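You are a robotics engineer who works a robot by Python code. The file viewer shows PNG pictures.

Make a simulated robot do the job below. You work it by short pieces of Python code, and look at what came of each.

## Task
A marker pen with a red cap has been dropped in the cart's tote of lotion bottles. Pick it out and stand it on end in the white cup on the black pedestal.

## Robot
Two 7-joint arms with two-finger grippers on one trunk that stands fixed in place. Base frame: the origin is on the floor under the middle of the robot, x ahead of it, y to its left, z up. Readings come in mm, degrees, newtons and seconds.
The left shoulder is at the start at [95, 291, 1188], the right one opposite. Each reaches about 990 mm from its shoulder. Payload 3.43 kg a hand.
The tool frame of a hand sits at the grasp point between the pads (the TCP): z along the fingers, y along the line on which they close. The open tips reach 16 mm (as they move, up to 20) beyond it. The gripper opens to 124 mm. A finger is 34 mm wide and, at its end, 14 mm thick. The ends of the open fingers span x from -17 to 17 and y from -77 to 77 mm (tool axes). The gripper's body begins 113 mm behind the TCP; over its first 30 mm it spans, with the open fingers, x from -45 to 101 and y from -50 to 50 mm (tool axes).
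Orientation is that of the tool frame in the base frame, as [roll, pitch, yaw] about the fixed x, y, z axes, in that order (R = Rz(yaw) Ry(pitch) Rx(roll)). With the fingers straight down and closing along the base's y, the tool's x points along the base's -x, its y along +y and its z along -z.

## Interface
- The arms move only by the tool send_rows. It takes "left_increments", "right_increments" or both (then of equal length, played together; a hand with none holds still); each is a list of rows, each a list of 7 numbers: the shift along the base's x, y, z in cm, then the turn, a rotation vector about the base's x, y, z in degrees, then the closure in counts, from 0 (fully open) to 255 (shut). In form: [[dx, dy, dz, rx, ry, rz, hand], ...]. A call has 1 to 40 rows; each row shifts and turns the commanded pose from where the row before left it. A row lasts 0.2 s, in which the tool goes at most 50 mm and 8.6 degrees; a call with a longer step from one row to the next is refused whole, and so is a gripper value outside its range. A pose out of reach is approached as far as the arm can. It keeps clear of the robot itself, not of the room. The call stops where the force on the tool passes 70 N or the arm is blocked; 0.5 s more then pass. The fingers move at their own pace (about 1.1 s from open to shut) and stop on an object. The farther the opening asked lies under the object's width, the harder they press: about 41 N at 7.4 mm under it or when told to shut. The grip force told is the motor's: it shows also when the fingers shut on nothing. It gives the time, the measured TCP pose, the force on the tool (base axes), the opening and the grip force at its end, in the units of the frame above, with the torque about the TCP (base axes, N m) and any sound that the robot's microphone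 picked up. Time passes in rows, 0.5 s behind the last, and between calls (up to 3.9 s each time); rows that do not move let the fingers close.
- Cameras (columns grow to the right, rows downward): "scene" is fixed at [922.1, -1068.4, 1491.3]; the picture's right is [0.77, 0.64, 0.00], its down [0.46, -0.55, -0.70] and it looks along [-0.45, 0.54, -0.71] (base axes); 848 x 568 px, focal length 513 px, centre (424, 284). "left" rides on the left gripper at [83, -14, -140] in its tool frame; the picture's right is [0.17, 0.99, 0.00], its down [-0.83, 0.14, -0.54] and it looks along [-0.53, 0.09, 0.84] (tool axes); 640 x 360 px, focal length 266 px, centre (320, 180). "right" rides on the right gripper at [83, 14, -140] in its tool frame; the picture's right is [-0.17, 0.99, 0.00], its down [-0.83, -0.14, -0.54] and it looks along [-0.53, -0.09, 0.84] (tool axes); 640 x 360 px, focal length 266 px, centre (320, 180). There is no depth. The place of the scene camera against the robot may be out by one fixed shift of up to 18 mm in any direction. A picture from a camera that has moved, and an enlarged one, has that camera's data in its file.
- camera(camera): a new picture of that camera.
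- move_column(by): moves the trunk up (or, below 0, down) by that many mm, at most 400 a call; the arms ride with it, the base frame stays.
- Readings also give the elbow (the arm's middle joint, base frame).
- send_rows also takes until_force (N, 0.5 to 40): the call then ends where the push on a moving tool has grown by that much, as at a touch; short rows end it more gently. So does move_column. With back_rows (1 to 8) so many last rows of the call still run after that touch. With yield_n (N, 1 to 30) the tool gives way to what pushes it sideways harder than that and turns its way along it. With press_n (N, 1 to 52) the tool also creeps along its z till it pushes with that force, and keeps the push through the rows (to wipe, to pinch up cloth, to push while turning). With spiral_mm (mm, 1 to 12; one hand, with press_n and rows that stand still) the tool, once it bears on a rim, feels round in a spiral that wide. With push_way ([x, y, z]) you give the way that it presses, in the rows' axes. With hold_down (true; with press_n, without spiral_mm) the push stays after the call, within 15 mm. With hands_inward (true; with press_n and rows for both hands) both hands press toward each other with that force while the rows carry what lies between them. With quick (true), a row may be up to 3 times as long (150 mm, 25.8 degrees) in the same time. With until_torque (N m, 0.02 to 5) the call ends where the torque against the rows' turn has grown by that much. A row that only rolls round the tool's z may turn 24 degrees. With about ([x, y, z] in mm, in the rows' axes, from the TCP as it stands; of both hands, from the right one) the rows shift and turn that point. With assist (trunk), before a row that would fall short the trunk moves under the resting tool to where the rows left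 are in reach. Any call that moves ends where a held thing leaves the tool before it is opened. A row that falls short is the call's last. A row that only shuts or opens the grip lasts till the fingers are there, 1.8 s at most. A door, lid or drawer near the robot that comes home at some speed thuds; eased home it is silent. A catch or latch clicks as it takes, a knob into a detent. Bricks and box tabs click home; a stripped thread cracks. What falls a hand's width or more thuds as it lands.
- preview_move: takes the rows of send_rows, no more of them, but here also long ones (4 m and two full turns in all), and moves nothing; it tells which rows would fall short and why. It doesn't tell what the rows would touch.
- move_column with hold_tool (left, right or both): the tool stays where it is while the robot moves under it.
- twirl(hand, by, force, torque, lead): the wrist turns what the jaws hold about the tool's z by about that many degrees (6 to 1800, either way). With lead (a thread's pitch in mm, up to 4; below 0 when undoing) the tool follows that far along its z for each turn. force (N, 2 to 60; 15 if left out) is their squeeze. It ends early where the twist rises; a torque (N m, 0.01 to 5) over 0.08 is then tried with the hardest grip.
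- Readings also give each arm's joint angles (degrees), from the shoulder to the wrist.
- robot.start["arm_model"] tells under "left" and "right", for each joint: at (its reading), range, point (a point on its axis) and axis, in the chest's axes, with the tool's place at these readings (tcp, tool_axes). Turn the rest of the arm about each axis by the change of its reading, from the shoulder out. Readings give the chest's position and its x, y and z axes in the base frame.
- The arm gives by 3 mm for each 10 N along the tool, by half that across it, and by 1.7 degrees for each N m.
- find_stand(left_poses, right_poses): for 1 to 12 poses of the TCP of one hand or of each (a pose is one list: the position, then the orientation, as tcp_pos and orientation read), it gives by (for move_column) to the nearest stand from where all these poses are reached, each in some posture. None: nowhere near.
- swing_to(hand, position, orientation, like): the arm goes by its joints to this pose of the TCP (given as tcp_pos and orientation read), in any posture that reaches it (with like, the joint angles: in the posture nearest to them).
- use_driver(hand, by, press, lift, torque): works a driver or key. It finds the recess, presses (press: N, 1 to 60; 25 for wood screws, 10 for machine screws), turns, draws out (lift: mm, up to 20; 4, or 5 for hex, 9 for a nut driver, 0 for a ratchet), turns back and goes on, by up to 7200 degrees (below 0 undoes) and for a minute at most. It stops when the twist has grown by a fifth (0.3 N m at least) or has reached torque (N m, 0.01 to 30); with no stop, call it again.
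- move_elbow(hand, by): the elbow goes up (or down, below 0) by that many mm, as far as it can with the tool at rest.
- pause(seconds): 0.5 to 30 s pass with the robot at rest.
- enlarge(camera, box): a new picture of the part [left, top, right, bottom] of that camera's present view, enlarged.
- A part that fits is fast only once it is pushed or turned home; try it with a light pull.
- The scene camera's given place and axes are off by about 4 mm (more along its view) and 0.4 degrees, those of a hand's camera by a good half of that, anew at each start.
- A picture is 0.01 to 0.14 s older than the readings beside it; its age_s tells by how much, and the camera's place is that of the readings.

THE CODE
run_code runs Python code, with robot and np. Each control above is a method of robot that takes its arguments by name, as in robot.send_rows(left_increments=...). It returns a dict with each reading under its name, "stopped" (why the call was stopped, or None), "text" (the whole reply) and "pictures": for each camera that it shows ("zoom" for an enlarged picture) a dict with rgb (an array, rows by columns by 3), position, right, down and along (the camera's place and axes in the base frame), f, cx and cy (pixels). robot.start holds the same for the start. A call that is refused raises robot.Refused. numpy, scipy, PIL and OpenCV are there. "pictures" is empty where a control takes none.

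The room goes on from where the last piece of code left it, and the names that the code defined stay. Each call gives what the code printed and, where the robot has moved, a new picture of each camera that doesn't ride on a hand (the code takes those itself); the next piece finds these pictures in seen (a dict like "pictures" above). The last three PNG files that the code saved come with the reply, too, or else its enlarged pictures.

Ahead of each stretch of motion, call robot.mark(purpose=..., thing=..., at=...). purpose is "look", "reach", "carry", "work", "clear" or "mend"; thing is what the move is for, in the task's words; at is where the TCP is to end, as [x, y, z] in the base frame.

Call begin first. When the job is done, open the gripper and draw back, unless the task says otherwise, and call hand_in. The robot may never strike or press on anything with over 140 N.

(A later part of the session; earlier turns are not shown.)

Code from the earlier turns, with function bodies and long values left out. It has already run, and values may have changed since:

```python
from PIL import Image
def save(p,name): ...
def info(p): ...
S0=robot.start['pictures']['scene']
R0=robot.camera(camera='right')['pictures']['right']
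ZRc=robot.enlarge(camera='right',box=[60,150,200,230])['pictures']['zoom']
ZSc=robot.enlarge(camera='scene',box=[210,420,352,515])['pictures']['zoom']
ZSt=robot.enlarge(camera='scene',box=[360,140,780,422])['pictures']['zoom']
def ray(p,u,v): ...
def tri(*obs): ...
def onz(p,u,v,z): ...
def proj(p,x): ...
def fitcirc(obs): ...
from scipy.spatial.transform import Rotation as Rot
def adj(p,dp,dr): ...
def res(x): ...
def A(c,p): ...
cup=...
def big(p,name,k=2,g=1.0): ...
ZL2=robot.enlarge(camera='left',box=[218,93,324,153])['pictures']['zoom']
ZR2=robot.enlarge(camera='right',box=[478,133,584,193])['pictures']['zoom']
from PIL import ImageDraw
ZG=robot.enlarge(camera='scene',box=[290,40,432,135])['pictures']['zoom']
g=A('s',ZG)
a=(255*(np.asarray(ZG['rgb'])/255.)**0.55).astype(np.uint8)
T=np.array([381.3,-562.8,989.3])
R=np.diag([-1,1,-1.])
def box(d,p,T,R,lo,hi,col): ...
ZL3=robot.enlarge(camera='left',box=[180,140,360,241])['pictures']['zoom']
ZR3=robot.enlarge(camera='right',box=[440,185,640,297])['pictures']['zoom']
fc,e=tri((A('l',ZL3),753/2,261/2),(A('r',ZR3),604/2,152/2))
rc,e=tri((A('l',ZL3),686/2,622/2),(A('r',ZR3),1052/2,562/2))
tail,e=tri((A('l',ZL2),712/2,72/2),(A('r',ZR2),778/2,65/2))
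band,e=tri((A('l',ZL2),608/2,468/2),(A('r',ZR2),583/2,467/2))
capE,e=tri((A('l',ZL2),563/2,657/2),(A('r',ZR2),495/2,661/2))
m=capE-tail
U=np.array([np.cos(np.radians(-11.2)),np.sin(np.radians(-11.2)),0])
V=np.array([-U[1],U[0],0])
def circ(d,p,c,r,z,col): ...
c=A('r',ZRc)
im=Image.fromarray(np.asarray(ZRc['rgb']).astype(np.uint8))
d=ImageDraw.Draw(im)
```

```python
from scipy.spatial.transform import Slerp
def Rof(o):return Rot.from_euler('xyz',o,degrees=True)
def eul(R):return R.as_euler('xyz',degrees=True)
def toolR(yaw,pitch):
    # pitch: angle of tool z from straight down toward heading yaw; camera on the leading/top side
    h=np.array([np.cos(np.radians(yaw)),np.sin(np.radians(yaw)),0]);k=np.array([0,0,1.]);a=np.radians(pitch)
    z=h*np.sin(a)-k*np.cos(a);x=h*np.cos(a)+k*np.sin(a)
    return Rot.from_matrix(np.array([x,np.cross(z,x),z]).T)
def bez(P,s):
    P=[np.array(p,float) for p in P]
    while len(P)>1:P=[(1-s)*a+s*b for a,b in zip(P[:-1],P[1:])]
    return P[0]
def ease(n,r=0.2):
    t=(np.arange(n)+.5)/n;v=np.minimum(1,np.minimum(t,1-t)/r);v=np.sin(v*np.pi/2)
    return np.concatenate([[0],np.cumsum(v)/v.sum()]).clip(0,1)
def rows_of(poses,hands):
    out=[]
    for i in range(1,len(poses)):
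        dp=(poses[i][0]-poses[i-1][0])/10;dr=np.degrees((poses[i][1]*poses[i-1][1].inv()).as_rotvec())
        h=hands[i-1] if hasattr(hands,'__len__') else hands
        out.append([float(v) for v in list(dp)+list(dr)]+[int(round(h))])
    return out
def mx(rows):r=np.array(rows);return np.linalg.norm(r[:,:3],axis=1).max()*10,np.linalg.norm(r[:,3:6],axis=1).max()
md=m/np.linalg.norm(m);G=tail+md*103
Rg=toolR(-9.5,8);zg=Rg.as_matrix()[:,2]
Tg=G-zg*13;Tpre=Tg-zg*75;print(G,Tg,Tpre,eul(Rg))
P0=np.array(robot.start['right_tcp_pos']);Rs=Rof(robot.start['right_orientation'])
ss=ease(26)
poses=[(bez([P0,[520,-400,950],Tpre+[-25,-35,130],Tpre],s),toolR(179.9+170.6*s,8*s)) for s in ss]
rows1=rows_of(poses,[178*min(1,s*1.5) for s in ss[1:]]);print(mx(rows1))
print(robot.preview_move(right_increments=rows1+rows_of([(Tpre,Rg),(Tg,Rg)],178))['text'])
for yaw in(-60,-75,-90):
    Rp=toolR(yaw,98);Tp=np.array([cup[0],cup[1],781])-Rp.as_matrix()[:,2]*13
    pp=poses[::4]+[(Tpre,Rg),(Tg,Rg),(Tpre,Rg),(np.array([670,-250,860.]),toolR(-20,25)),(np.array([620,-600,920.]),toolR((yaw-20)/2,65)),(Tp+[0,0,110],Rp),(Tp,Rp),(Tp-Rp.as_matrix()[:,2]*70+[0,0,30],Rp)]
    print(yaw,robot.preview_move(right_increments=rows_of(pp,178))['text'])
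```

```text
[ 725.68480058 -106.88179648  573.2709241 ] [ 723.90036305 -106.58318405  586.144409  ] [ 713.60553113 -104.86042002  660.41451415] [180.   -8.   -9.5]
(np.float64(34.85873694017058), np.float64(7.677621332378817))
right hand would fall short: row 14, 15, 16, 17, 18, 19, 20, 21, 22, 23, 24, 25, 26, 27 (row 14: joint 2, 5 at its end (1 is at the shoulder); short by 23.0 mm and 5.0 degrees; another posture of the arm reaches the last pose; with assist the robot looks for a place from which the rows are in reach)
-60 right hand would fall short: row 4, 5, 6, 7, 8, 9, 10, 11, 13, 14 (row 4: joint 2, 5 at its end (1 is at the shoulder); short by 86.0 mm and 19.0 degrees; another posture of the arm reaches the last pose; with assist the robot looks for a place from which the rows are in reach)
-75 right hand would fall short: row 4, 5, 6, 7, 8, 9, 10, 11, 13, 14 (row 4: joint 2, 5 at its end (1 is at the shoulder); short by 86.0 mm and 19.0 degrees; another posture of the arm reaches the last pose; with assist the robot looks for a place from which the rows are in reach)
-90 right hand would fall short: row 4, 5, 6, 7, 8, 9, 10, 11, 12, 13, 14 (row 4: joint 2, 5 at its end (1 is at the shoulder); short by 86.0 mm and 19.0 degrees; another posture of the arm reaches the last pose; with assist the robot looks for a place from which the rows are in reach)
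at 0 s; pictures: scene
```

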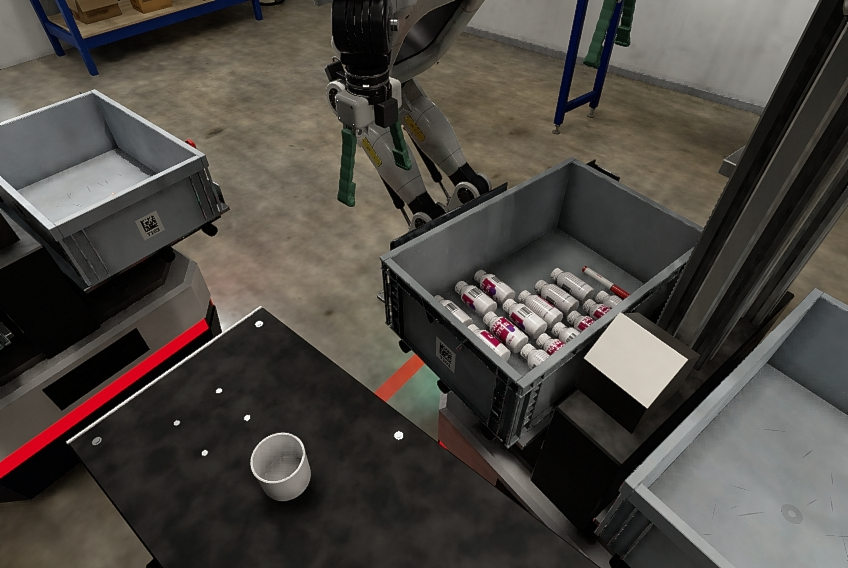

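```python
AM=robot.start['arm_model']
Cp=np.array(robot.start['chest position']);Cr=np.array(robot.start['chest axes']).T
def rod(a,t):
    K=np.array([[0,-a[2],a[1]],[a[2],0,-a[0]],[-a[1],a[0],0]]);return np.eye(3)+np.sin(t)*K+(1-np.cos(t))*K@K
def fk(q,h='right',Cp_=None,Cr_=None):
    M=AM[h];R=Cr if Cr_ is None else Cr_;t=Cp if Cp_ is None else Cp_;P=[];Ax=[]
    for i in range(7):
        p=np.array(M['point'][i]);a=np.array(M['axis'][i]);a=a/np.linalg.norm(a)
        P.append(R@p+t);Ax.append(R@a);Ri=rod(a,np.radians(q[i]-M['at'][i]))
        t=R@(p-Ri@p)+t;R=R@Ri
    return R@np.array(M['tcp'])+t,R@np.array(M['tool_axes']).T,np.array(P),np.array(Ax)
q0=np.array(AM['right']['at']);rng=np.array(AM['right']['range'])
for h in('right','left'):
    o=fk(AM[h]['at'],h);print(np.round(o[0],1),np.round(o[1],2));print(np.round(o[2]),np.round(o[3],2))
o=fk([0,0,0,2,0,0,0]);print(np.round((o[2]-Cp)@Cr),np.round(o[3]@Cr,2),np.round((o[0]-Cp)@Cr))
def ik(T,R,qi,h='right',it=80,**k):
    q=np.array(qi,float);Rm=R.as_matrix()
    for _ in range(it):
        t,r,P,Ax=fk(q,h,**k);e=np.concatenate([(T-t)/300,Rot.from_matrix(Rm@r.T).as_rotvec()])
        if np.linalg.norm(e)<1e-4:break
        J=np.vstack([np.cross(Ax,t-P).T/300,Ax.T])
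        for _2 in range(3):
            dq=np.degrees(J.T@np.linalg.solve(J@J.T+1e-4*np.eye(6),e))
            bad=((q<=rng[:,0])&(dq<0))|((q>=rng[:,1])&(dq>0))
            if not bad.any():break
            J[:,bad]=0
        dq*=min(1,15/max(1e-9,abs(dq).max()));q=np.clip(q+dq,rng[:,0],rng[:,1])
    return q,np.linalg.norm(e)
def sols(T,R,n=60):
    rs=np.random.RandomState(0);out=[]
    for i in range(n):
        q,e=ik(T,R,rs.uniform(rng[:,0],rng[:,1]))
        if e<1e-3 and all(abs(q-p).max()>12 for p in out):out.append(q)
    out.sort(key=lambda q:q[2])
    for q in out:print(np.round(q),np.round(fk(q)[2][3]))
print('grasp');sols(Tg,Rg)
for yaw in(-60,-85):
    Rp=toolR(yaw,98);Tp=np.array([cup[0],cup[1],781])-Rp.as_matrix()[:,2]*13
    print('place',yaw);sols(Tp,Rp)
```

```text
[ 382.3 -562.   989.7] [[-1.  0.  0.]
 [ 0.  1.  0.]
 [ 0. -0. -1.]]
[[  96. -216. 1189.]
 [  96. -291. 1189.]
 [  91. -392. 1245.]
 [ 113. -630. 1374.]
 [ 365. -536. 1309.]
 [ 382. -562. 1235.]
 [ 382. -562. 1180.]] [[ 0.   -1.    0.  ]
 [-1.    0.   -0.08]
 [-0.04 -0.87  0.48]
 [ 0.05  0.48  0.88]
 [ 0.51 -0.76  0.39]
 [ 0.83  0.56 -0.  ]
 [ 0.    0.   -1.  ]]
[ 513.3   -3.6 1071.7] [[-1. -0. -0.]
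 [-0.  1.  0.]
 [ 0.  0. -1.]]
[[  96.  216. 1189.]
 [  96.  291. 1189.]
 [ 177.  289. 1271.]
 [ 375.  256. 1453.]
 [ 459.    4. 1375.]
 [ 513.   -4. 1317.]
 [ 513.   -4. 1262.]] [[ 0.   -1.    0.  ]
 [-0.71  0.    0.7 ]
 [-0.7   0.01 -0.71]
 [ 0.65  0.41 -0.64]
 [-0.73  0.1  -0.68]
 [ 0.13  0.99  0.  ]
 [ 0.   -0.    1.  ]]
[[  20. -216.    0.]
 [  20. -291.    0.]
 [  20. -291. -115.]
 [  52. -291. -385.]
 [  30. -291. -661.]
 [  32. -291. -741.]
 [  34. -291. -796.]] [[ 0.   -1.    0.  ]
 [-1.    0.   -0.  ]
 [ 0.    0.   -1.  ]
 [ 0.   -1.    0.  ]
 [-1.    0.   -0.03]
 [-0.   -1.   -0.  ]
 [ 0.03  0.   -1.  ]] [  41. -291. -986.]
grasp
[  99.  -17. -146.   10.  -46.   30.  -25.] [ 415. -164. 1014.]
[ 95. -11. -50.   4. -44. -41. -97.] [ 432. -194. 1026.]
[  89.   -6.  -41.   19.  -43.  -53. -100.] [ 420. -229.  990.]
[  79.   -6.  -25.   33.  -25.  -69. -124.] [ 386. -235.  941.]
[  76.   -8.  -20.   37.  -11.  -72. -139.] [ 372. -224.  928.]
[  75.  -14.  -12.   35.   19.  -70. -170.] [ 364. -189.  931.]
[ 82. -21.   4.  24.  40. -58. 164.] [ 385. -158.  970.]
[ 91. -21.  22.   8.  46. -43. 155.] [ 416. -165. 1015.]
[108. -22. 147.  34.  24.  31.  56.] [ 437. -161. 1064.]
place -60
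[  92.   58. -145.   52.   19.  -75.  -25.] [ 268. -609. 1053.]
[  81.   60. -128.   47.   39.  -69.  -47.] [ 239. -611. 1028.]
[  67.   59. -103.   42.   51.  -58.  -67.] [ 213. -604.  995.]
[ 53.  53. -67.  37.  58. -38. -88.] [ 190. -582.  953.]
[  47.   48.  -42.   37.   58.  -23. -102.] [ 181. -563.  929.]
[  44.   44.  -26.   39.   56.  -13. -112.] [ 176. -550.  914.]
[  42.   40.   -9.   42.   51.   -2. -123.] [ 171. -533.  898.]
[  42.   32.   14.   47.   39.   10. -142.] [ 170. -503.  875.]
[  43.   28.   27.   50.   30.   15. -153.] [ 176. -483.  864.]
[  47.   22.   45.   53.   13.   19. -172.] [ 195. -454.  853.]
[ 52.  17.  62.  53.  -4.  20. 171.] [ 222. -434.  853.]
[ 58.  16.  77.  52. -19.  18. 155.] [ 251. -426.  862.]
[ 70.  18. 109.  45. -44.   5. 124.] [ 301. -439.  897.]
[ 74.  20. 121.  42. -51.  -2. 114.] [ 312. -449.  912.]
[ 82.  26. 147.  37. -58. -22.  93.] [ 329. -474.  942.]
place -85
[  86.   38. -125.   17.  -42.  -62.    8.] [ 336. -508.  979.]
[  86.   46. -114.   30.  -28.  -73.   -8.] [ 317. -547. 1004.]
[  82.   51. -105.   36.   -4.  -78.  -33.] [ 291. -569. 1004.]
[ 77.  50. -98.  35.  16. -77. -52.] [ 277. -567.  989.]
[ 71.  34. -72.   4.  42. -53. -82.] [ 304. -483.  927.]
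[  75.   26.   46.   12.   43.   41. -170.] [ 333. -484.  953.]
[ 70.  20.  58.  30.  28.  39. 172.] [ 319. -449.  917.]
[ 72.  17.  73.  36.  10.  40. 154.] [ 323. -434.  911.]
[ 74.  17.  88.  36.  -9.  40. 135.] [ 330. -432.  917.]
[ 77.  19. 103.  30. -28.  39. 115.] [ 330. -447.  925.]
[ 76.  24. 113.  19. -41.  38. 101.] [ 314. -474.  928.]
at 0 s; pictures: none, as the robot has not moved
```

```python
def segd(a,b,c,d):
    s=np.linspace(0,1,20)[:,None];X=a+(b-a)*s;Y=c+(d-c)*s
    return np.linalg.norm(X[:,None]-Y[None],axis=2).min()
LF=(np.array([513,-73,1055.]),np.array([513,-50,1300.]))
for W in([680,-190,800],[700,-140,740],Tpre):
  for like in([80,10,-35,60,-25,-90,-120],[90,25,-60,55,-50,-80,-100]):
    qw,e=ik(np.array(W,float),Rg,like);print(W,np.round(qw),round(e,4))
    for s in np.linspace(0,1,9):
        t,r,P,Ax=fk(q0+(qw-q0)*s)
        cam=t+r@np.array([105,14,-150])
        print('  ',np.round(t),'z',np.round(r[:,2],2),'u,v',round((t-rc)@U),round((t-rc)@V),'cam u',round((cam-rc)@U),'elb',np.round(P[3]),'dL',round(min(segd(P[3],P[4],*LF),segd(P[5],t,*LF))))
```

```text
[680, -190, 800] [  68.  -11.    3.   86.  -30. -115. -140.] 0.0
   [ 382. -562.  990.] z [ 0.  0. -1.] u,v -352 -596 cam u -458 elb [ 113. -630. 1374.] dL 506
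   [ 491. -559.  961.] z [ 0.34  0.06 -0.94] u,v -246 -572 cam u -378 elb [ 116. -667. 1275.] dL 493
   [ 588. -557.  953.] z [ 0.62  0.06 -0.79] u,v -152 -551 cam u -282 elb [ 132. -675. 1170.] dL 491
   [ 663. -559.  946.] z [ 0.77 -0.02 -0.63] u,v -78 -538 cam u -206 elb [ 162. -653. 1071.] dL 482
   [ 713. -553.  925.] z [ 0.81 -0.14 -0.56] u,v -30 -523 cam u -157 elb [ 201. -602.  986.] dL 445
   [ 740. -522.  883.] z [ 0.75 -0.25 -0.61] u,v -9 -487 cam u -121 elb [ 244. -527.  922.] dL 392
   [ 746. -449.  834.] z [ 0.61 -0.26 -0.75] u,v -17 -414 cam u -83 elb [ 285. -433.  884.] dL 326
   [ 728. -333.  799.] z [ 0.41 -0.17 -0.9 ] u,v -58 -304 cam u -49 elb [ 317. -328.  875.] dL 250
   [ 680. -190.  800.] z [ 0.14 -0.02 -0.99] u,v -133 -173 cam u -49 elb [ 334. -220.  894.] dL 168
[680, -190, 800] [  68.  -11.    3.   86.  -30. -115. -140.] 0.0
   [ 382. -562.  990.] z [ 0.  0. -1.] u,v -352 -596 cam u -458 elb [ 113. -630. 1374.] dL 506
   [ 491. -559.  961.] z [ 0.34  0.06 -0.94] u,v -246 -572 cam u -378 elb [ 116. -667. 1275.] dL 493
   [ 588. -557.  953.] z [ 0.62  0.06 -0.79] u,v -152 -551 cam u -282 elb [ 132. -675. 1170.] dL 491
   [ 663. -559.  946.] z [ 0.77 -0.02 -0.63] u,v -78 -538 cam u -206 elb [ 162. -653. 1071.] dL 482
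   [ 713. -553.  925.] z [ 0.81 -0.14 -0.56] u,v -30 -523 cam u -157 elb [ 201. -602.  986.] dL 445
   [ 740. -522.  883.] z [ 0.75 -0.25 -0.61] u,v -9 -487 cam u -121 elb [ 244. -527.  922.] dL 392
   [ 746. -449.  834.] z [ 0.61 -0.26 -0.75] u,v -17 -414 cam u -83 elb [ 285. -433.  884.] dL 326
   [ 728. -333.  799.] z [ 0.41 -0.17 -0.9 ] u,v -58 -304 cam u -49 elb [ 317. -328.  875.] dL 250
   [ 680. -190.  800.] z [ 0.14 -0.02 -0.99] u,v -133 -173 cam u -49 elb [ 334. -220.  894.] dL 168
[700, -140, 740] [  69.   -9.   -5.   72.  -33. -103. -130.] 0.0
   [ 382. -562.  990.] z [ 0.  0. -1.] u,v -352 -596 cam u -458 elb [ 113. -630. 1374.] dL 506
   [ 488. -567.  958.] z [ 0.32  0.07 -0.94] u,v -248 -581 cam u -380 elb [ 115. -667. 1276.] dL 502
   [ 581. -573.  937.] z [ 0.57  0.07 -0.82] u,v -155 -568 cam u -288 elb [ 132. -675. 1172.] dL 509
   [ 656. -575.  912.] z [ 0.72  0.01 -0.7 ] u,v -82 -555 cam u -210 elb [ 162. -654. 1074.] dL 503
   [ 710. -561.  871.] z [ 0.75 -0.09 -0.65] u,v -31 -531 cam u -152 elb [ 203. -604.  990.] dL 466
   [ 745. -513.  817.] z [ 0.7  -0.16 -0.7 ] u,v -7 -477 cam u -106 elb [ 248. -530.  927.] dL 411
   [ 758. -422.  765.] z [ 0.57 -0.17 -0.8 ] u,v -11 -386 cam u -64 elb [ 290. -438.  890.] dL 339
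   [ 745. -292.  733.] z [ 0.38 -0.1  -0.92] u,v -49 -261 cam u -31 elb [ 324. -334.  881.] dL 257
   [ 700. -140.  740.] z [ 0.14 -0.02 -0.99] u,v -123 -120 cam u -39 elb [ 343. -227.  900.] dL 169
[700, -140, 740] [  77.  -12.    8.   59.  -77. -106.  -93.] 0.0
   [ 382. -562.  990.] z [ 0.  0. -1.] u,v -352 -596 cam u -458 elb [ 113. -630. 1374.] dL 506
   [ 478. -589.  967.] z [ 0.29  0.02 -0.96] u,v -253 -604 cam u -388 elb [ 114. -667. 1275.] dL 521
   [ 557. -613.  943.] z [ 0.5  -0.01 -0.87] u,v -171 -612 cam u -314 elb [ 133. -675. 1171.] dL 540
   [ 618. -623.  904.] z [ 0.59 -0.06 -0.8 ] u,v -109 -610 cam u -247 elb [ 170. -652. 1074.] dL 538
   [ 665. -602.  849.] z [ 0.59 -0.1  -0.8 ] u,v -67 -580 cam u -188 elb [ 218. -601.  993.] dL 504
   [ 701. -538.  788.] z [ 0.53 -0.11 -0.84] u,v -45 -511 cam u -132 elb [ 271. -524.  936.] dL 448
   [ 722. -431.  741.] z [ 0.41 -0.07 -0.91] u,v -45 -401 cam u -75 elb [ 321. -429.  907.] dL 369
   [ 723. -292.  722.] z [ 0.27 -0.03 -0.96] u,v -71 -264 cam u -34 elb [ 358. -323.  908.] dL 274
   [ 700. -140.  740.] z [ 0.14 -0.02 -0.99] u,v -123 -120 cam u -39 elb [ 377. -215.  936.] dL 176
[ 713.60553113 -104.86042002  660.41451415] [  73.   -7.  -16.   55.  -28.  -87. -125.] 0.0
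   [ 382. -562.  990.] z [ 0.  0. -1.] u,v -352 -596 cam u -458 elb [ 113. -630. 1374.] dL 506
   [ 487. -575.  956.] z [ 0.31  0.09 -0.95] u,v -247 -588 cam u -379 elb [ 114. -667. 1277.] dL 511
   [ 579. -589.  925.] z [ 0.54  0.1  -0.83] u,v -155 -584 cam u -289 elb [ 131. -676. 1175.] dL 528
   [ 654. -594.  881.] z [ 0.68  0.05 -0.74] u,v -80 -575 cam u -208 elb [ 164. -655. 1079.] dL 532
   [ 711. -574.  821.] z [ 0.71 -0.03 -0.71] u,v -27 -544 cam u -144 elb [ 206. -607.  996.] dL 499
   [ 751. -514.  752.] z [ 0.65 -0.08 -0.75] u,v 0 -477 cam u -91 elb [ 255. -535.  935.] dL 444
   [ 769. -407.  690.] z [ 0.53 -0.08 -0.84] u,v -3 -369 cam u -45 elb [ 301. -445.  900.] dL 373
   [ 758. -264.  656.] z [ 0.35 -0.05 -0.93] u,v -42 -231 cam u -16 elb [ 338. -343.  893.] dL 294
   [ 714. -105.  660.] z [ 0.14 -0.02 -0.99] u,v -116 -83 cam u -33 elb [ 359. -237.  912.] dL 188
[ 713.60553113 -104.86042002  660.41451415] [ 81.  -3. -23.  45. -57. -77. -94.] 0.0
   [ 382. -562.  990.] z [ 0.  0. -1.] u,v -352 -596 cam u -458 elb [ 113. -630. 1374.] dL 506
   [ 470. -590.  955.] z [ 0.26  0.07 -0.96] u,v -261 -607 cam u -392 elb [ 112. -666. 1280.] dL 526
   [ 546. -612.  911.] z [ 0.44  0.08 -0.9 ] u,v -183 -613 cam u -319 elb [ 131. -676. 1181.] dL 550
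   [ 610. -612.  851.] z [ 0.53  0.06 -0.85] u,v -119 -601 cam u -247 elb [ 167. -657. 1089.] dL 553
   [ 665. -577.  781.] z [ 0.53  0.04 -0.84] u,v -73 -556 cam u -178 elb [ 216. -612. 1012.] dL 519
   [ 708. -499.  713.] z [ 0.48  0.04 -0.88] u,v -45 -471 cam u -113 elb [ 272. -544.  957.] dL 461
   [ 735. -384.  665.] z [ 0.38  0.04 -0.92] u,v -41 -353 cam u -55 elb [ 326. -458.  928.] dL 384
   [ 738. -246.  646.] z [ 0.26  0.03 -0.97] u,v -65 -217 cam u -20 elb [ 370. -359.  927.] dL 298
   [ 714. -105.  660.] z [ 0.14 -0.02 -0.99] u,v -116 -83 cam u -33 elb [ 396. -255.  950.] dL 186
at 0 s; pictures: none, as the robot has not moved
```

```python
def path1(c1,c2,bump,n=28,yawlead=1.0):
    ss=ease(n);poses=[]
    for s in ss:
        R=Rot.from_rotvec(np.radians(8*s+bump*np.sin(np.pi*s))*V)*toolR(179.9+170.6*min(1,s*yawlead),0)
        poses.append((bez([P0,c1,c2,Tpre],s),R))
    poses[-1]=(Tpre,Rg)
    return poses,[178*min(1,s*1.5) for s in ss[1:]]
for c1,c2 in(([520,-560,830],[690,-250,780]),([560,-520,900],[680,-300,700]),([450,-520,830],[620,-330,760])):
    for bump in(0,15,30):
        ps,hs=path1(c1,c2,bump)
        r=robot.preview_move(right_increments=rows_of(ps,hs)+rows_of([(Tpre,Rg),(Tg,Rg)],178))
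        print(c1,c2,bump,r['text'])
print(r.keys())
for W in([600,-330,850],[650,-280,830]):
    print(W);sols(np.array(W,float),Rg)
```

```text
[520, -560, 830] [690, -250, 780] 0 right hand would fall short: row 17, 18, 19, 20, 21, 22, 23, 24, 25, 26, 27, 28, 29 (row 17: joint 2, 5 at its end (1 is at the shoulder); short by 6.0 mm and 1.0 degrees; another posture of the arm reaches the last pose; with assist the robot looks for a place from which the rows are in reach)
[520, -560, 830] [690, -250, 780] 15 right hand would fall short: row 15, 16, 17, 18, 19, 20, 21, 22, 23, 24, 25, 26, 27, 28, 29 (row 15: joint 2, 5 at its end (1 is at the shoulder); short by 30.0 mm and 7.0 degrees; another posture of the arm reaches the last pose; with assist the robot looks for a place from which the rows are in reach)
[520, -560, 830] [690, -250, 780] 30 right hand would fall short: row 11, 12, 13, 14, 15, 16, 17, 18, 19, 20, 21, 22, 23, 24, 25, 26, 27, 28, 29 (row 11: joint 2, 5 at its end (1 is at the shoulder); short by 11.0 mm and 3.0 degrees; another posture of the arm reaches the last pose; with assist the robot looks for a place from which the rows are in reach)
[560, -520, 900] [680, -300, 700] 0 right hand would fall short: row 17, 18, 19, 20, 21, 22, 23, 24, 25, 26, 27, 28, 29 (row 17: joint 1, 2, 5 at its end (1 is at the shoulder); short by 7.0 mm and 2.0 degrees; another posture of the arm reaches the last pose; with assist the robot looks for a place from which the rows are in reach)
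[560, -520, 900] [680, -300, 700] 15 right hand would fall short: row 14, 15, 16, 17, 18, 19, 20, 21, 22, 23, 24, 25, 26, 27, 28, 29 (row 14: joint 2, 5 at its end (1 is at the shoulder); short by 11.0 mm and 2.0 degrees; another posture of the arm reaches the last pose; with assist the robot looks for a place from which the rows are in reach)
[560, -520, 900] [680, -300, 700] 30 right hand would fall short: row 11, 12, 13, 14, 15, 16, 17, 18, 19, 20, 21, 22, 23, 24, 25, 26, 27, 28, 29 (row 11: joint 2, 5 at its end (1 is at the shoulder); short by 30.0 mm and 8.0 degrees; another posture of the arm reaches the last pose; with assist the robot looks for a place from which the rows are in reach)
[450, -520, 830] [620, -330, 760] 0 right hand would fall short: row 19, 20, 21, 22, 23, 24, 25, 26, 27, 28, 29 (row 19: joint 1, 2, 5 at its end (1 is at the shoulder); short by 14.0 mm and 3.0 degrees; another posture of the arm reaches the last pose; with assist the robot looks for a place from which the rows are in reach)
[450, -520, 830] [620, -330, 760] 15 right hand would fall short: row 17, 18, 19, 20, 21, 22, 23, 24, 25, 26, 27, 28, 29 (row 17: joint 2, 5 at its end (1 is at the shoulder); short by 17.0 mm and 4.0 degrees; another posture of the arm reaches the last pose; with assist the robot looks for a place from which the rows are in reach)
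[450, -520, 830] [620, -330, 760] 30 right hand would fall short: row 13, 14, 15, 16, 17, 18, 19, 20, 21, 22, 23, 24, 25, 26, 27, 28, 29 (row 13: joint 2, 5 at its end (1 is at the shoulder); short by 10.0 mm and 3.0 degrees; another posture of the arm reaches the last pose; with assist the robot looks for a place from which the rows are in reach)
dict_keys(['stopped', 'text', 'right hand would fall short', 'pictures'])
[600, -330, 850]
[ 142.   41. -122.  105.  -65.    1.  -18.] [ 393. -523. 1272.]
[ 132.   44. -106.  104.  -76.   -4.  -22.] [ 391. -538. 1224.]
[124.  45. -94. 103. -84.  -8. -23.] [ 389. -542. 1189.]
[-26. 147.  37. 107. -48.   7. -13.] [ 397. -485. 1334.]
[-36. 140.  55. 105. -62.   2. -18.] [ 394. -519. 1281.]
[-44. 137.  68. 104. -72.  -2. -20.] [ 391. -534. 1243.]
[-54. 135.  83. 103. -82.  -7. -23.] [ 390. -542. 1198.]
[156. -21. 147. 108.  38.   9.  20.] [ 419. -168. 1360.]
[650, -280, 830]
[ 140.   29. -125.   93.  -60.    5.  -17.] [ 435. -458. 1270.]
[ 128.   34. -105.   91.  -75.   -4.  -24.] [ 432. -480. 1208.]
[120.  35. -90.  89. -84. -10. -27.] [ 429. -484. 1166.]
[-48. 147.  69.  91. -71.  -1. -22.] [ 433. -476. 1226.]
at 0 s; pictures: scene
```

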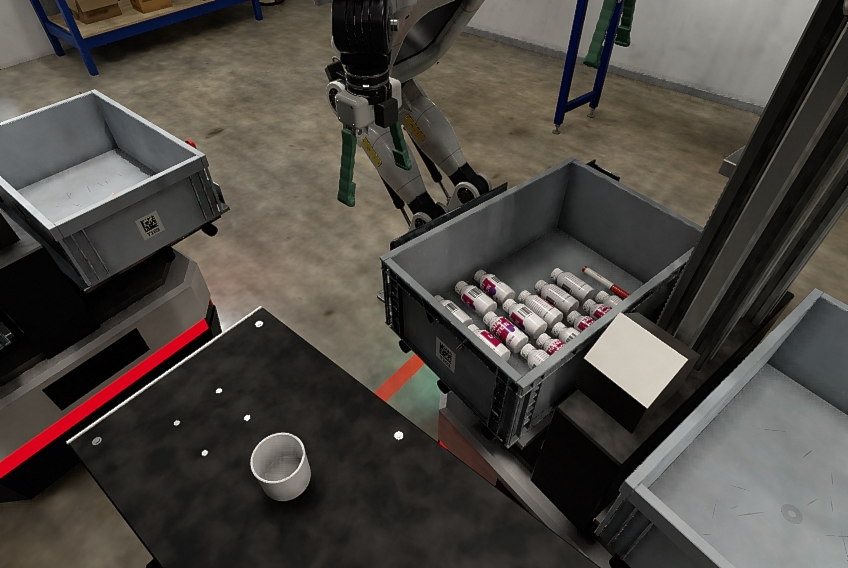

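```python
def swingsim(qw,verbose=True,qa=q0):
    Ts=[];ta=fk(qa)[0];tb=fk(qw)[0];dl=(tb-ta)/np.linalg.norm(tb-ta)
    for s in np.linspace(0,1,9):
        t,r,P,Ax=fk(qa+(qw-qa)*s);cam=t+r@np.array([105,14,-150]);Ts.append(t)
        if verbose:print('  ',np.round(t),'z',np.round(r[:,2],2),'u,v',round((t-rc)@U),round((t-rc)@V),'cam u',round((cam-rc)@U),'elb',np.round(P[3]),'dL',round(min(segd(P[3],P[4],*LF),segd(P[5],t,*LF))),'off',round(np.linalg.norm(np.cross(t-ta,dl))))
for W,pit,like in(([650,-260,810],8,[135,29,-120,90,-60,5,-17]),([640,-300,810],30,[60,10,-20,90,-20,-95,-120]),([620,-330,820],40,[55,25,-25,90,-20,-85,-110]),([640,-300,810],30,[85,30,-50,80,-70,-70,-90])):
    qw,e=ik(np.array(W,float),toolR(-9.5,pit),like);print(W,pit,np.round(qw),round(e,4));swingsim(qw)
Rp=toolR(-70,98);Tp=np.array([cup[0],cup[1],781])-Rp.as_matrix()[:,2]*13
print(robot.find_stand(right_poses=[list(map(float,list(Tg)+list(eul(Rg)))),list(map(float,list(Tp)+list(eul(Rp))))])['text'])
```

```text
[650, -260, 810] 8 [ 136.   28. -122.   92.  -61.    2.  -17.] 0.0
   [ 382. -562.  990.] z [ 0.  0. -1.] u,v -352 -596 cam u -458 elb [ 113. -630. 1374.] dL 506 off 0
   [ 389. -557.  934.] z [ 0.06  0.17 -0.98] u,v -347 -590 cam u -453 elb [  94. -662. 1299.] dL 513 off 48
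   [ 411. -520.  876.] z [ 0.09  0.33 -0.94] u,v -332 -549 cam u -428 elb [ 107. -676. 1222.] dL 492 off 84
   [ 444. -459.  827.] z [ 0.08  0.44 -0.89] u,v -312 -482 cam u -381 elb [ 150. -672. 1158.] dL 452 off 103
   [ 480. -385.  794.] z [ 0.03  0.5  -0.87] u,v -291 -403 cam u -316 elb [ 214. -652. 1118.] dL 402 off 107
   [ 514. -315.  776.] z [-0.02  0.48 -0.88] u,v -271 -328 cam u -245 elb [ 287. -617. 1108.] dL 346 off 107
   [ 547. -265.  770.] z [-0.05  0.38 -0.92] u,v -248 -273 cam u -174 elb [ 358. -569. 1130.] dL 290 off 99
   [ 590. -246.  777.] z [ 0.    0.21 -0.98] u,v -210 -246 cam u -113 elb [ 413. -511. 1178.] dL 240 off 69
   [ 650. -260.  810.] z [ 0.14 -0.02 -0.99] u,v -148 -247 cam u -65 elb [ 444. -447. 1246.] dL 205 off 0
[640, -300, 810] 30 [  49.   -2.    6.  114.  -29. -100. -149.] 0.0
   [ 382. -562.  990.] z [ 0.  0. -1.] u,v -352 -596 cam u -458 elb [ 113. -630. 1374.] dL 506 off 0
   [ 468. -536.  948.] z [ 0.28  0.09 -0.96] u,v -273 -554 cam u -391 elb [ 118. -666. 1282.] dL 475 off 43
   [ 549. -505.  930.] z [ 0.53  0.15 -0.83] u,v -200 -508 cam u -304 elb [ 129. -676. 1183.] dL 448 off 80
   [ 615. -480.  928.] z [ 0.73  0.14 -0.68] u,v -140 -470 cam u -231 elb [ 144. -660. 1086.] dL 426 off 116
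   [ 662. -465.  927.] z [ 0.84  0.05 -0.55] u,v -97 -446 cam u -189 elb [ 162. -620.  997.] dL 402 off 145
   [ 687. -452.  915.] z [ 0.86 -0.07 -0.5 ] u,v -75 -429 cam u -171 elb [ 183. -557.  923.] dL 364 off 153
   [ 691. -429.  885.] z [ 0.81 -0.17 -0.56] u,v -75 -405 cam u -158 elb [ 202. -476.  867.] dL 315 off 134
   [ 675. -380.  845.] z [ 0.68 -0.19 -0.71] u,v -101 -361 cam u -142 elb [ 219. -382.  835.] dL 264 off 83
   [ 640. -300.  810.] z [ 0.49 -0.08 -0.87] u,v -151 -289 cam u -134 elb [ 230. -283.  827.] dL 209 off 0
[620, -330, 820] 40 [  42.    1.   10.  122.  -37.  -90. -144.] 0.0
   [ 382. -562.  990.] z [ 0.  0. -1.] u,v -352 -596 cam u -458 elb [ 113. -630. 1374.] dL 506 off 0
   [ 455. -530.  943.] z [ 0.24  0.1  -0.97] u,v -287 -550 cam u -400 elb [ 119. -665. 1284.] dL 471 off 29
   [ 525. -491.  918.] z [ 0.47  0.17 -0.87] u,v -227 -498 cam u -320 elb [ 128. -676. 1187.] dL 437 off 49
   [ 584. -456.  912.] z [ 0.66  0.2  -0.72] u,v -175 -452 cam u -250 elb [ 138. -663. 1092.] dL 408 off 71
   [ 628. -432.  912.] z [ 0.79  0.15 -0.59] u,v -136 -420 cam u -208 elb [ 149. -625. 1002.] dL 384 off 95
   [ 655. -417.  908.] z [ 0.86  0.05 -0.51] u,v -113 -401 cam u -193 elb [ 159. -566.  925.] dL 358 off 106
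   [ 661. -404.  890.] z [ 0.85 -0.06 -0.52] u,v -109 -386 cam u -189 elb [ 169. -490.  866.] dL 323 off 97
   [ 650. -378.  858.] z [ 0.77 -0.13 -0.62] u,v -126 -364 cam u -183 elb [ 176. -400.  828.] dL 282 off 62
   [ 620. -330.  820.] z [ 0.63 -0.11 -0.77] u,v -164 -322 cam u -180 elb [ 181. -304.  813.] dL 241 off 0
[640, -300, 810] 30 [102.  43. -76. 109. -83. -43. -22.] 0.0
   [ 382. -562.  990.] z [ 0.  0. -1.] u,v -352 -596 cam u -458 elb [ 113. -630. 1374.] dL 506 off 0
   [ 392. -577.  946.] z [ 0.07  0.03 -1.  ] u,v -340 -609 cam u -451 elb [ 100. -657. 1314.] dL 524 off 45
   [ 408. -574.  897.] z [ 0.12  0.06 -0.99] u,v -325 -602 cam u -429 elb [ 104. -672. 1251.] dL 523 off 83
   [ 433. -552.  851.] z [ 0.16  0.07 -0.99] u,v -304 -576 cam u -390 elb [ 126. -676. 1191.] dL 504 off 110
   [ 467. -515.  813.] z [ 0.19  0.07 -0.98] u,v -279 -533 cam u -335 elb [ 163. -668. 1140.] dL 467 off 121
   [ 506. -467.  788.] z [ 0.23  0.06 -0.97] u,v -249 -479 cam u -270 elb [ 211. -649. 1101.] dL 414 off 115
   [ 550. -413.  779.] z [ 0.28  0.02 -0.96] u,v -217 -417 cam u -206 elb [ 267. -619. 1079.] dL 349 off 93
   [ 595. -357.  786.] z [ 0.37 -0.03 -0.93] u,v -183 -353 cam u -156 elb [ 325. -580. 1074.] dL 280 off 54
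   [ 640. -300.  810.] z [ 0.49 -0.08 -0.87] u,v -151 -289 cam u -134 elb [ 378. -533. 1087.] dL 209 off 0
by: -200.0
at 0 s; pictures: scene
```

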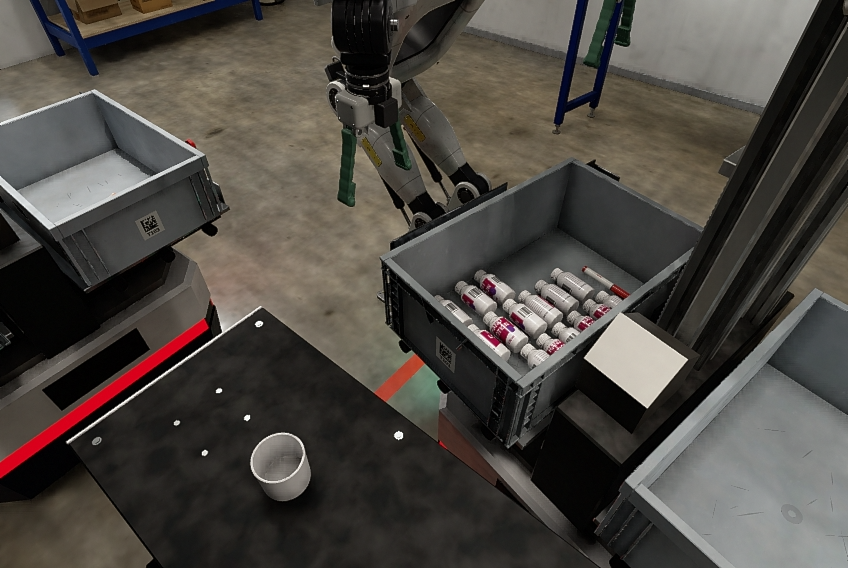

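```python
def pl(T,R):return list(map(float,list(T)+list(eul(R))))
def fs(*ps):return robot.find_stand(right_poses=[pl(*p) for p in ps])['text']
print('grasp',fs((Tg,Rg)),'pre',fs((Tpre,Rg)))
for roll in(5,10):
    R=Rot.from_rotvec(np.radians(roll)*md)*Rg;print('roll',roll,R.as_matrix()[:,2],fs((G-13*R.as_matrix()[:,2],R)))
for yaw in(-30,-45,-55,-60,-65,-70,-80):
    Rp=toolR(yaw,98);Tp=np.array([cup[0],cup[1],781])-Rp.as_matrix()[:,2]*13
    print(yaw,fs((Tp,Rp)),fs((Tp+[0,0,110],Rp)))
```

```text
grasp by: -200.0 pre by: -200.0
roll 5 [ 0.15147624  0.06228246 -0.98649675] by: -200.0
roll 10 [ 0.16550253  0.14689939 -0.9752074 ] by: -200.0
-30 by: -200.0 by: -200.0
-45 by: -200.0 by: -100.0
-55 by: -200.0 by: -100.0
-60 by: -200.0 by: -100.0
-65 by: -200.0 by: -100.0
-70 by: -200.0 by: -100.0
-80 by: -200.0 by: -100.0
at 0 s; pictures: scene
```

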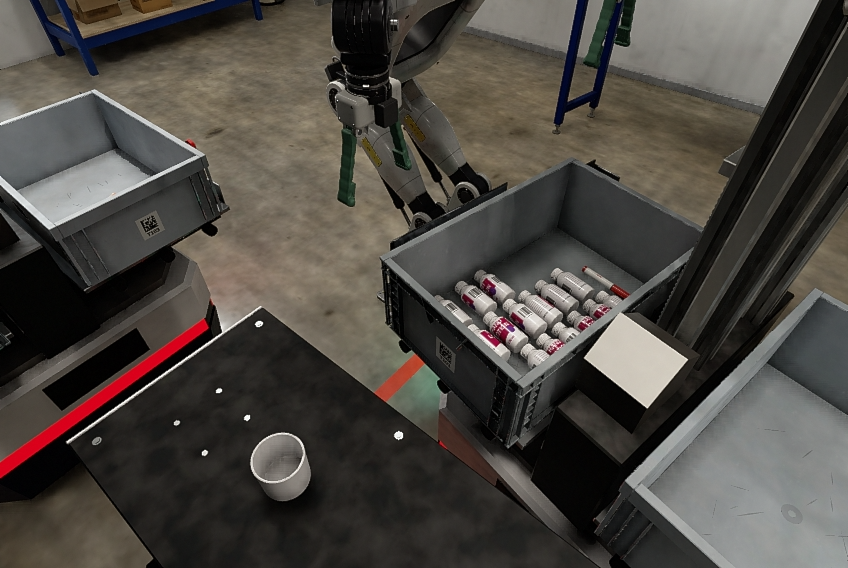

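```python
for yaw in(-45,-60,-70,-80):
    Rp=toolR(yaw,98);Tp=np.array([cup[0],cup[1],781])-Rp.as_matrix()[:,2]*13
    pp=[(P0,Rs),(P0+[80,0,-80],toolR(yaw,10)),(Tp+[0,0,110],Rp),(Tp,Rp),(Tp-[0,0,20],Rp),(Tp-[0,0,40],Rp),(Tp,Rp)]
    print(yaw,robot.preview_move(right_increments=rows_of(pp,178))['text'])
ps,hs=path1([520,-560,830],[690,-250,780],0)
for dz in(0,20,40,80,150):
    print(dz,robot.preview_move(right_increments=rows_of(ps,hs)+rows_of([(Tpre,Rg),(Tg-[0,0,dz],Rg)],178))['text'][-200:])
print(fs((P0,Rs)))
```

```text
-45 every row is in reach
-60 right hand would fall short: row 3, 4, 5, 6 (row 3: joint 1 at its end (1 is at the shoulder); short by 49.0 mm and 0.0 degrees; another posture of the arm reaches the last pose; with assist the robot looks for a place from which the rows are in reach)
-70 right hand would fall short: row 3, 4, 5, 6 (row 3: joint 1 at its end (1 is at the shoulder); short by 71.0 mm and 0.0 degrees; another posture of the arm reaches the last pose; with assist the robot looks for a place from which the rows are in reach)
-80 right hand would fall short: row 3, 4, 5, 6 (row 3: joint 1 at its end (1 is at the shoulder); short by 106.0 mm and 0.0 degrees; another posture of the arm reaches the last pose; with assist the robot looks for a place from which the rows are in reach)
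0 int 2, 5 at its end (1 is at the shoulder); short by 6.0 mm and 1.0 degrees; another posture of the arm reaches the last pose; with assist the robot looks for a place from which the rows are in reach)
20 int 2, 5 at its end (1 is at the shoulder); short by 6.0 mm and 1.0 degrees; another posture of the arm reaches the last pose; with assist the robot looks for a place from which the rows are in reach)
40 int 2, 5 at its end (1 is at the shoulder); short by 6.0 mm and 1.0 degrees; another posture of the arm reaches the last pose; with assist the robot looks for a place from which the rows are in reach)
80  its end (1 is at the shoulder); short by 6.0 mm and 1.0 degrees; the last pose is in reach with the trunk moved by -150.0 mm; with assist the robot looks for a place from which the rows are in reach)
150  its end (1 is at the shoulder); short by 6.0 mm and 1.0 degrees; the last pose is in reach with the trunk moved by -200.0 mm; with assist the robot looks for a place from which the rows are in reach)
by: 0.0
at 0 s; pictures: scene
```

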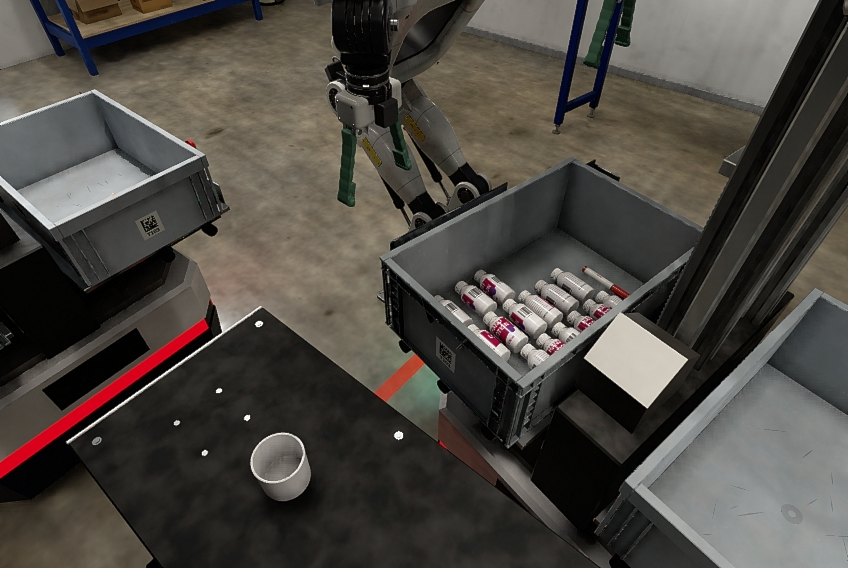

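```python
for W,pit,like in(([660,-270,800],30,[60,0,0,95,-45,-95,-125]),([650,-280,800],33,[60,10,-15,95,-60,-90,-105])):
    qw,e=ik(np.array(W,float),toolR(-9.5,pit),like);print(W,pit,np.round(qw),round(e,4));swingsim(qw)
    q=qw;W=np.array(W,float)
    Rp=toolR(-62,98);Tp=np.array([cup[0],cup[1],781])-Rp.as_matrix()[:,2]*13
    ps=[(bez([W,Tpre+[-15,-40,80],Tpre],s),toolR(-9.5,pit+(8-pit)*s)) for s in np.linspace(0,1,5)]+[(Tg,Rg),(Tpre,Rg)]
    ps+=[(bez([Tpre,[690,-170,900],[620,-520,920],Tp+[0,0,105]],s),toolR(-9.5-52.5*s**2,8+90*s)) for s in np.linspace(0,1,9)[1:]]+[(Tp,Rp)]
    for T,R in ps:
        q,e=ik(T,R,q);t,r,P,Ax=fk(q);cam=t+r@np.array([105,14,-150])
        print(np.round(T),np.round(q),round(e,3),'cam u',round((cam-rc)@U),'elb',np.round(P[3]),'wr',np.round(P[5]),'dL',round(min(segd(P[3],P[4],*LF),segd(P[5],t,*LF))))
print('black plate',tri((A('s',ZSt),63,205),(A('r',R0),357,25)))
```

```text
[660, -270, 800] 30 [  53.   -4.    6.  107.  -49. -100. -130.] 0.0
   [ 382. -562.  990.] z [ 0.  0. -1.] u,v -352 -596 cam u -458 elb [ 113. -630. 1374.] dL 506 off 0
   [ 462. -547.  948.] z [ 0.26  0.07 -0.96] u,v -277 -565 cam u -397 elb [ 118. -666. 1280.] dL 485 off 48
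   [ 537. -525.  922.] z [ 0.49  0.11 -0.87] u,v -208 -529 cam u -317 elb [ 129. -676. 1181.] dL 465 off 87
   [ 601. -503.  908.] z [ 0.66  0.1  -0.74] u,v -149 -495 cam u -246 elb [ 147. -659. 1083.] dL 445 off 118
   [ 649. -481.  895.] z [ 0.76  0.03 -0.64] u,v -106 -464 cam u -196 elb [ 170. -616.  994.] dL 416 off 139
   [ 679. -454.  876.] z [ 0.79 -0.05 -0.61] u,v -82 -432 cam u -167 elb [ 195. -551.  921.] dL 371 off 142
   [ 691. -415.  849.] z [ 0.75 -0.12 -0.65] u,v -78 -391 cam u -146 elb [ 220. -467.  869.] dL 315 off 123
   [ 685. -354.  820.] z [ 0.65 -0.14 -0.75] u,v -96 -333 cam u -127 elb [ 240. -372.  840.] dL 252 off 76
   [ 660. -270.  800.] z [ 0.49 -0.08 -0.87] u,v -137 -255 cam u -120 elb [ 254. -270.  838.] dL 184 off 0
[ 660. -270.  800.] [  53.   -4.    6.  107.  -49. -100. -130.] 0.0 cam u -120 elb [ 254. -270.  838.] wr [ 539. -250. 1012.] dL 184
[ 678. -213.  769.] [  58.   -3.   -3.   96.  -47.  -99. -122.] 0.0 cam u -97 elb [ 281. -271.  851.] wr [ 578. -196.  992.] dL 153
[ 693. -166.  735.] [  63.   -3.   -9.   84.  -44.  -97. -118.] 0.0 cam u -74 elb [ 309. -264.  869.] wr [ 614. -153.  967.] dL 156
[ 705. -130.  699.] [  68.   -5.  -13.   70.  -41.  -92. -116.] 0.0 cam u -53 elb [ 338. -254.  891.] wr [ 648. -121.  937.] dL 185
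[ 714. -105.  660.] [  74.   -6.  -17.   53.  -37.  -85. -117.] 0.0 cam u -33 elb [ 367. -241.  919.] wr [680. -99. 903.] dL 189
[ 724. -107.  586.] [  80.   -6.  -26.   32.  -28.  -67. -120.] 0.0 cam u -22 elb [ 390. -236.  946.] wr [ 690. -101.  829.] dL 198
[ 714. -105.  660.] [  75.   -6.  -17.   52.  -40.  -85. -113.] 0.0 cam u -33 elb [ 371. -243.  923.] wr [680. -99. 903.] dL 189
[ 703. -142.  740.] [  66.   -4.  -12.   79.  -49.  -96. -109.] 0.0 cam u -70 elb [ 327. -257.  882.] wr [ 623. -128.  972.] dL 149
[ 687. -204.  801.] [  60.   -1.   -8.   99.  -52. -100. -109.] 0.0 cam u -109 elb [ 293. -282.  857.] wr [ 566. -176. 1013.] dL 124
[ 668. -287.  846.] [  54.    7.   -4.  113.  -54.  -97. -107.] 0.0 cam u -148 elb [ 259. -339.  843.] wr [ 512. -239. 1029.] dL 168
[ 645. -389.  876.] [ 49.  28.  -7. 122. -55. -88. -89.] 0.0 cam u -186 elb [ 219. -468.  869.] wr [ 465. -313. 1023.] dL 247
[ 619. -507.  892.] [ 104.   74. -101.  125.    1.  -78.  -73.] 0.0 cam u -221 elb [ 221. -653. 1137.] wr [ 427. -397.  999.] dL 340
[ 588. -640.  898.] [ 122.   72. -146.  115.   75.  -71. -115.] 0.0 cam u -247 elb [ 232. -651. 1157.] wr [ 404. -490.  959.] dL 442
[ 555. -783.  895.] [ 115.   75. -146.   96.   75.  -67. -103.] 0.0 cam u -262 elb [ 210. -658. 1144.] wr [ 397. -597.  909.] dL 556
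[ 518. -935.  884.] [ 102.   72. -139.   68.   53.  -71.  -69.] 0.0 cam u -261 elb [ 217. -650. 1114.] wr [ 404. -721.  850.] dL 651
[ 518. -935.  779.] [  82.   60. -128.   48.   35.  -71.  -45.] 0.0 cam u -261 elb [ 244. -611. 1031.] wr [ 404. -721.  745.] dL 601
[650, -280, 800] 33 [  53.   -6.   12.  110.  -66.  -99. -120.] 0.0
   [ 382. -562.  990.] z [ 0.  0. -1.] u,v -352 -596 cam u -458 elb [ 113. -630. 1374.] dL 506 off 0
   [ 455. -549.  947.] z [ 0.24  0.06 -0.97] u,v -284 -569 cam u -403 elb [ 118. -666. 1279.] dL 487 off 45
   [ 523. -528.  919.] z [ 0.45  0.09 -0.89] u,v -221 -535 cam u -330 elb [ 130. -676. 1177.] dL 468 off 80
   [ 582. -505.  901.] z [ 0.61  0.09 -0.79] u,v -167 -501 cam u -261 elb [ 148. -658. 1078.] dL 447 off 106
   [ 628. -481.  885.] z [ 0.72  0.04 -0.7 ] u,v -127 -468 cam u -211 elb [ 170. -613.  989.] dL 418 off 122
   [ 658. -452.  866.] z [ 0.76 -0.03 -0.65] u,v -104 -434 cam u -180 elb [ 194. -545.  915.] dL 375 off 124
   [ 671. -412.  843.] z [ 0.74 -0.09 -0.67] u,v -98 -392 cam u -159 elb [ 218. -459.  863.] dL 321 off 106
   [ 669. -355.  818.] z [ 0.66 -0.12 -0.74] u,v -112 -337 cam u -143 elb [ 237. -361.  837.] dL 260 off 65
   [ 650. -280.  800.] z [ 0.54 -0.09 -0.84] u,v -145 -267 cam u -138 elb [ 249. -257.  837.] dL 192 off 0
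[ 650. -280.  800.] [  53.   -6.   12.  110.  -66.  -99. -120.] 0.0 cam u -138 elb [ 249. -257.  837.] wr [ 518. -258. 1006.] dL 192
[ 672. -218.  769.] [  58.   -4.    1.   97.  -64.  -99. -110.] 0.0 cam u -108 elb [ 281. -264.  852.] wr [ 563. -200.  988.] dL 152
[ 690. -169.  735.] [  64.   -3.   -7.   83.  -60.  -96. -104.] 0.0 cam u -81 elb [ 315. -264.  873.] wr [ 606. -154.  965.] dL 153
[ 704. -131.  699.] [  70.   -4.  -13.   67.  -56.  -90. -102.] 0.0 cam u -55 elb [ 349. -260.  900.] wr [ 645. -121.  937.] dL 183
[ 714. -105.  660.] [  78.   -5.  -19.   49.  -49.  -82. -104.] 0.0 cam u -33 elb [ 382. -249.  934.] wr [680. -99. 903.] dL 189
[ 724. -107.  586.] [  83.   -6.  -31.   28.  -35.  -63. -112.] 0.0 cam u -22 elb [ 401. -238.  960.] wr [ 690. -101.  829.] dL 191
[ 714. -105.  660.] [  79.   -4.  -20.   47.  -52.  -80. -100.] 0.0 cam u -33 elb [ 388. -252.  940.] wr [680. -99. 903.] dL 188
[ 703. -142.  740.] [ 69.  -5.  -8.  75. -68. -96. -93.] 0.0 cam u -70 elb [ 344. -252.  896.] wr [ 623. -128.  972.] dL 149
[ 687. -204.  801.] [  62.   -7.    1.   95.  -75. -103.  -95.] 0.0 cam u -109 elb [ 305. -248.  868.] wr [ 566. -176. 1013.] dL 124
[ 668. -287.  846.] [  57.   -1.    6.  111.  -79. -101.  -95.] 0.0 cam u -148 elb [ 275. -286.  847.] wr [ 512. -239. 1029.] dL 168
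[ 645. -389.  876.] [ 53.  18.   3. 120. -84. -91. -75.] 0.0 cam u -186 elb [ 243. -414.  854.] wr [ 465. -313. 1023.] dL 247
[ 619. -507.  892.] [ 110.   74. -105.  125.  -10.  -78.  -62.] 0.0 cam u -221 elb [ 228. -652. 1147.] wr [ 427. -397.  999.] dL 340
[ 588. -640.  898.] [ 122.   72. -147.  115.   75.  -71. -115.] 0.0 cam u -247 elb [ 233. -651. 1158.] wr [ 404. -490.  959.] dL 442
[ 555. -783.  895.] [ 115.   75. -146.   96.   75.  -67. -103.] 0.0 cam u -262 elb [ 210. -657. 1145.] wr [ 397. -597.  909.] dL 556
[ 518. -935.  884.] [ 102.   72. -139.   68.   52.  -71.  -69.] 0.0 cam u -261 elb [ 217. -650. 1115.] wr [ 404. -721.  850.] dL 651
[ 518. -935.  779.] [  82.   60. -128.   48.   35.  -71.  -45.] 0.0 cam u -261 elb [ 245. -611. 1031.] wr [ 404. -721.  745.] dL 601
black plate (array([ 327.7, -496.6,  764.3]), [9.9, 9.9])
at 0 s; pictures: none, as the robot has not moved
```

```python
W=np.array([662,-275,800.]);RW=toolR(-9.5,30)
qw,e=ik(W,RW,[54,2,-3,105,-42,-98,-126]);print(np.round(qw),e);swingsim(qw)
robot.mark(purpose='reach',thing='marker pen with a red cap',at=[float(v) for v in Tg])
r=robot.swing_to(hand='right',position=[float(v) for v in W],orientation=[float(v) for v in eul(RW)],like=[float(v) for v in qw])
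print(r['text'])
R1=robot.camera(camera='right')['pictures']['right'];big(R1,'a.png',1.5,0.8)
```

```text
[  53.   -2.    5.  108.  -43.  -99. -134.] 5.492971686635639e-08
   [ 382. -562.  990.] z [ 0.  0. -1.] u,v -352 -596 cam u -458 elb [ 113. -630. 1374.] dL 506 off 0
   [ 464. -545.  948.] z [ 0.26  0.07 -0.96] u,v -276 -564 cam u -396 elb [ 118. -666. 1281.] dL 484 off 47
   [ 540. -523.  924.] z [ 0.5   0.11 -0.86] u,v -205 -526 cam u -314 elb [ 129. -676. 1183.] dL 463 off 86
   [ 606. -500.  912.] z [ 0.67  0.1  -0.73] u,v -145 -492 cam u -241 elb [ 147. -660. 1086.] dL 443 off 118
   [ 654. -480.  901.] z [ 0.78  0.04 -0.63] u,v -102 -463 cam u -192 elb [ 169. -619.  998.] dL 416 off 140
   [ 684. -456.  882.] z [ 0.81 -0.06 -0.59] u,v -77 -433 cam u -164 elb [ 193. -555.  924.] dL 371 off 144
   [ 695. -419.  854.] z [ 0.76 -0.13 -0.63] u,v -73 -394 cam u -144 elb [ 217. -473.  871.] dL 316 off 125
   [ 688. -359.  823.] z [ 0.66 -0.15 -0.74] u,v -92 -337 cam u -125 elb [ 238. -379.  841.] dL 255 off 77
   [ 662. -275.  800.] z [ 0.49 -0.08 -0.87] u,v -134 -260 cam u -117 elb [ 252. -279.  836.] dL 189 off 0
t: 7.6
left_tcp_pos: [512.8, -4.2, 1070.7]
left_orientation: [180.0, 0.0, 180.0]
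left_wrist_force: [-0.6, 0.0, -0.4]
left_torque: [-0.02, -0.01, 0.0]
left_width: 124.0
left_gripper_force: 0.0
left_joint angles: [169.1, -0.9, -114.4, 95.1, -60.3, 42.9, -172.4]
left_elbow: [373.3, 254.7, 1451.0]
right_tcp_pos: [661.8, -275.8, 800.0]
right_orientation: [179.8, -30.0, -9.2]
right_wrist_force: [0.0, -0.6, 0.5]
right_torque: [0.04, -0.02, -0.02]
right_width: 124.1
right_gripper_force: 0.1
right_joint angles: [53.3, -3.2, 6.3, 107.4, -46.4, -99.2, -132.7]
right_elbow: [253.5, -273.8, 835.3]
trunk travel left (down, up): [-341.0, 250.0]
chest position: [79.0, -0.4, 1200.6]
chest axes: [[0.8313, 0.0, -0.5558], [0.0, 1.0, 0.0], [0.5558, 0.0, 0.8313]]
at 8 s; pictures: scene, a.png
```

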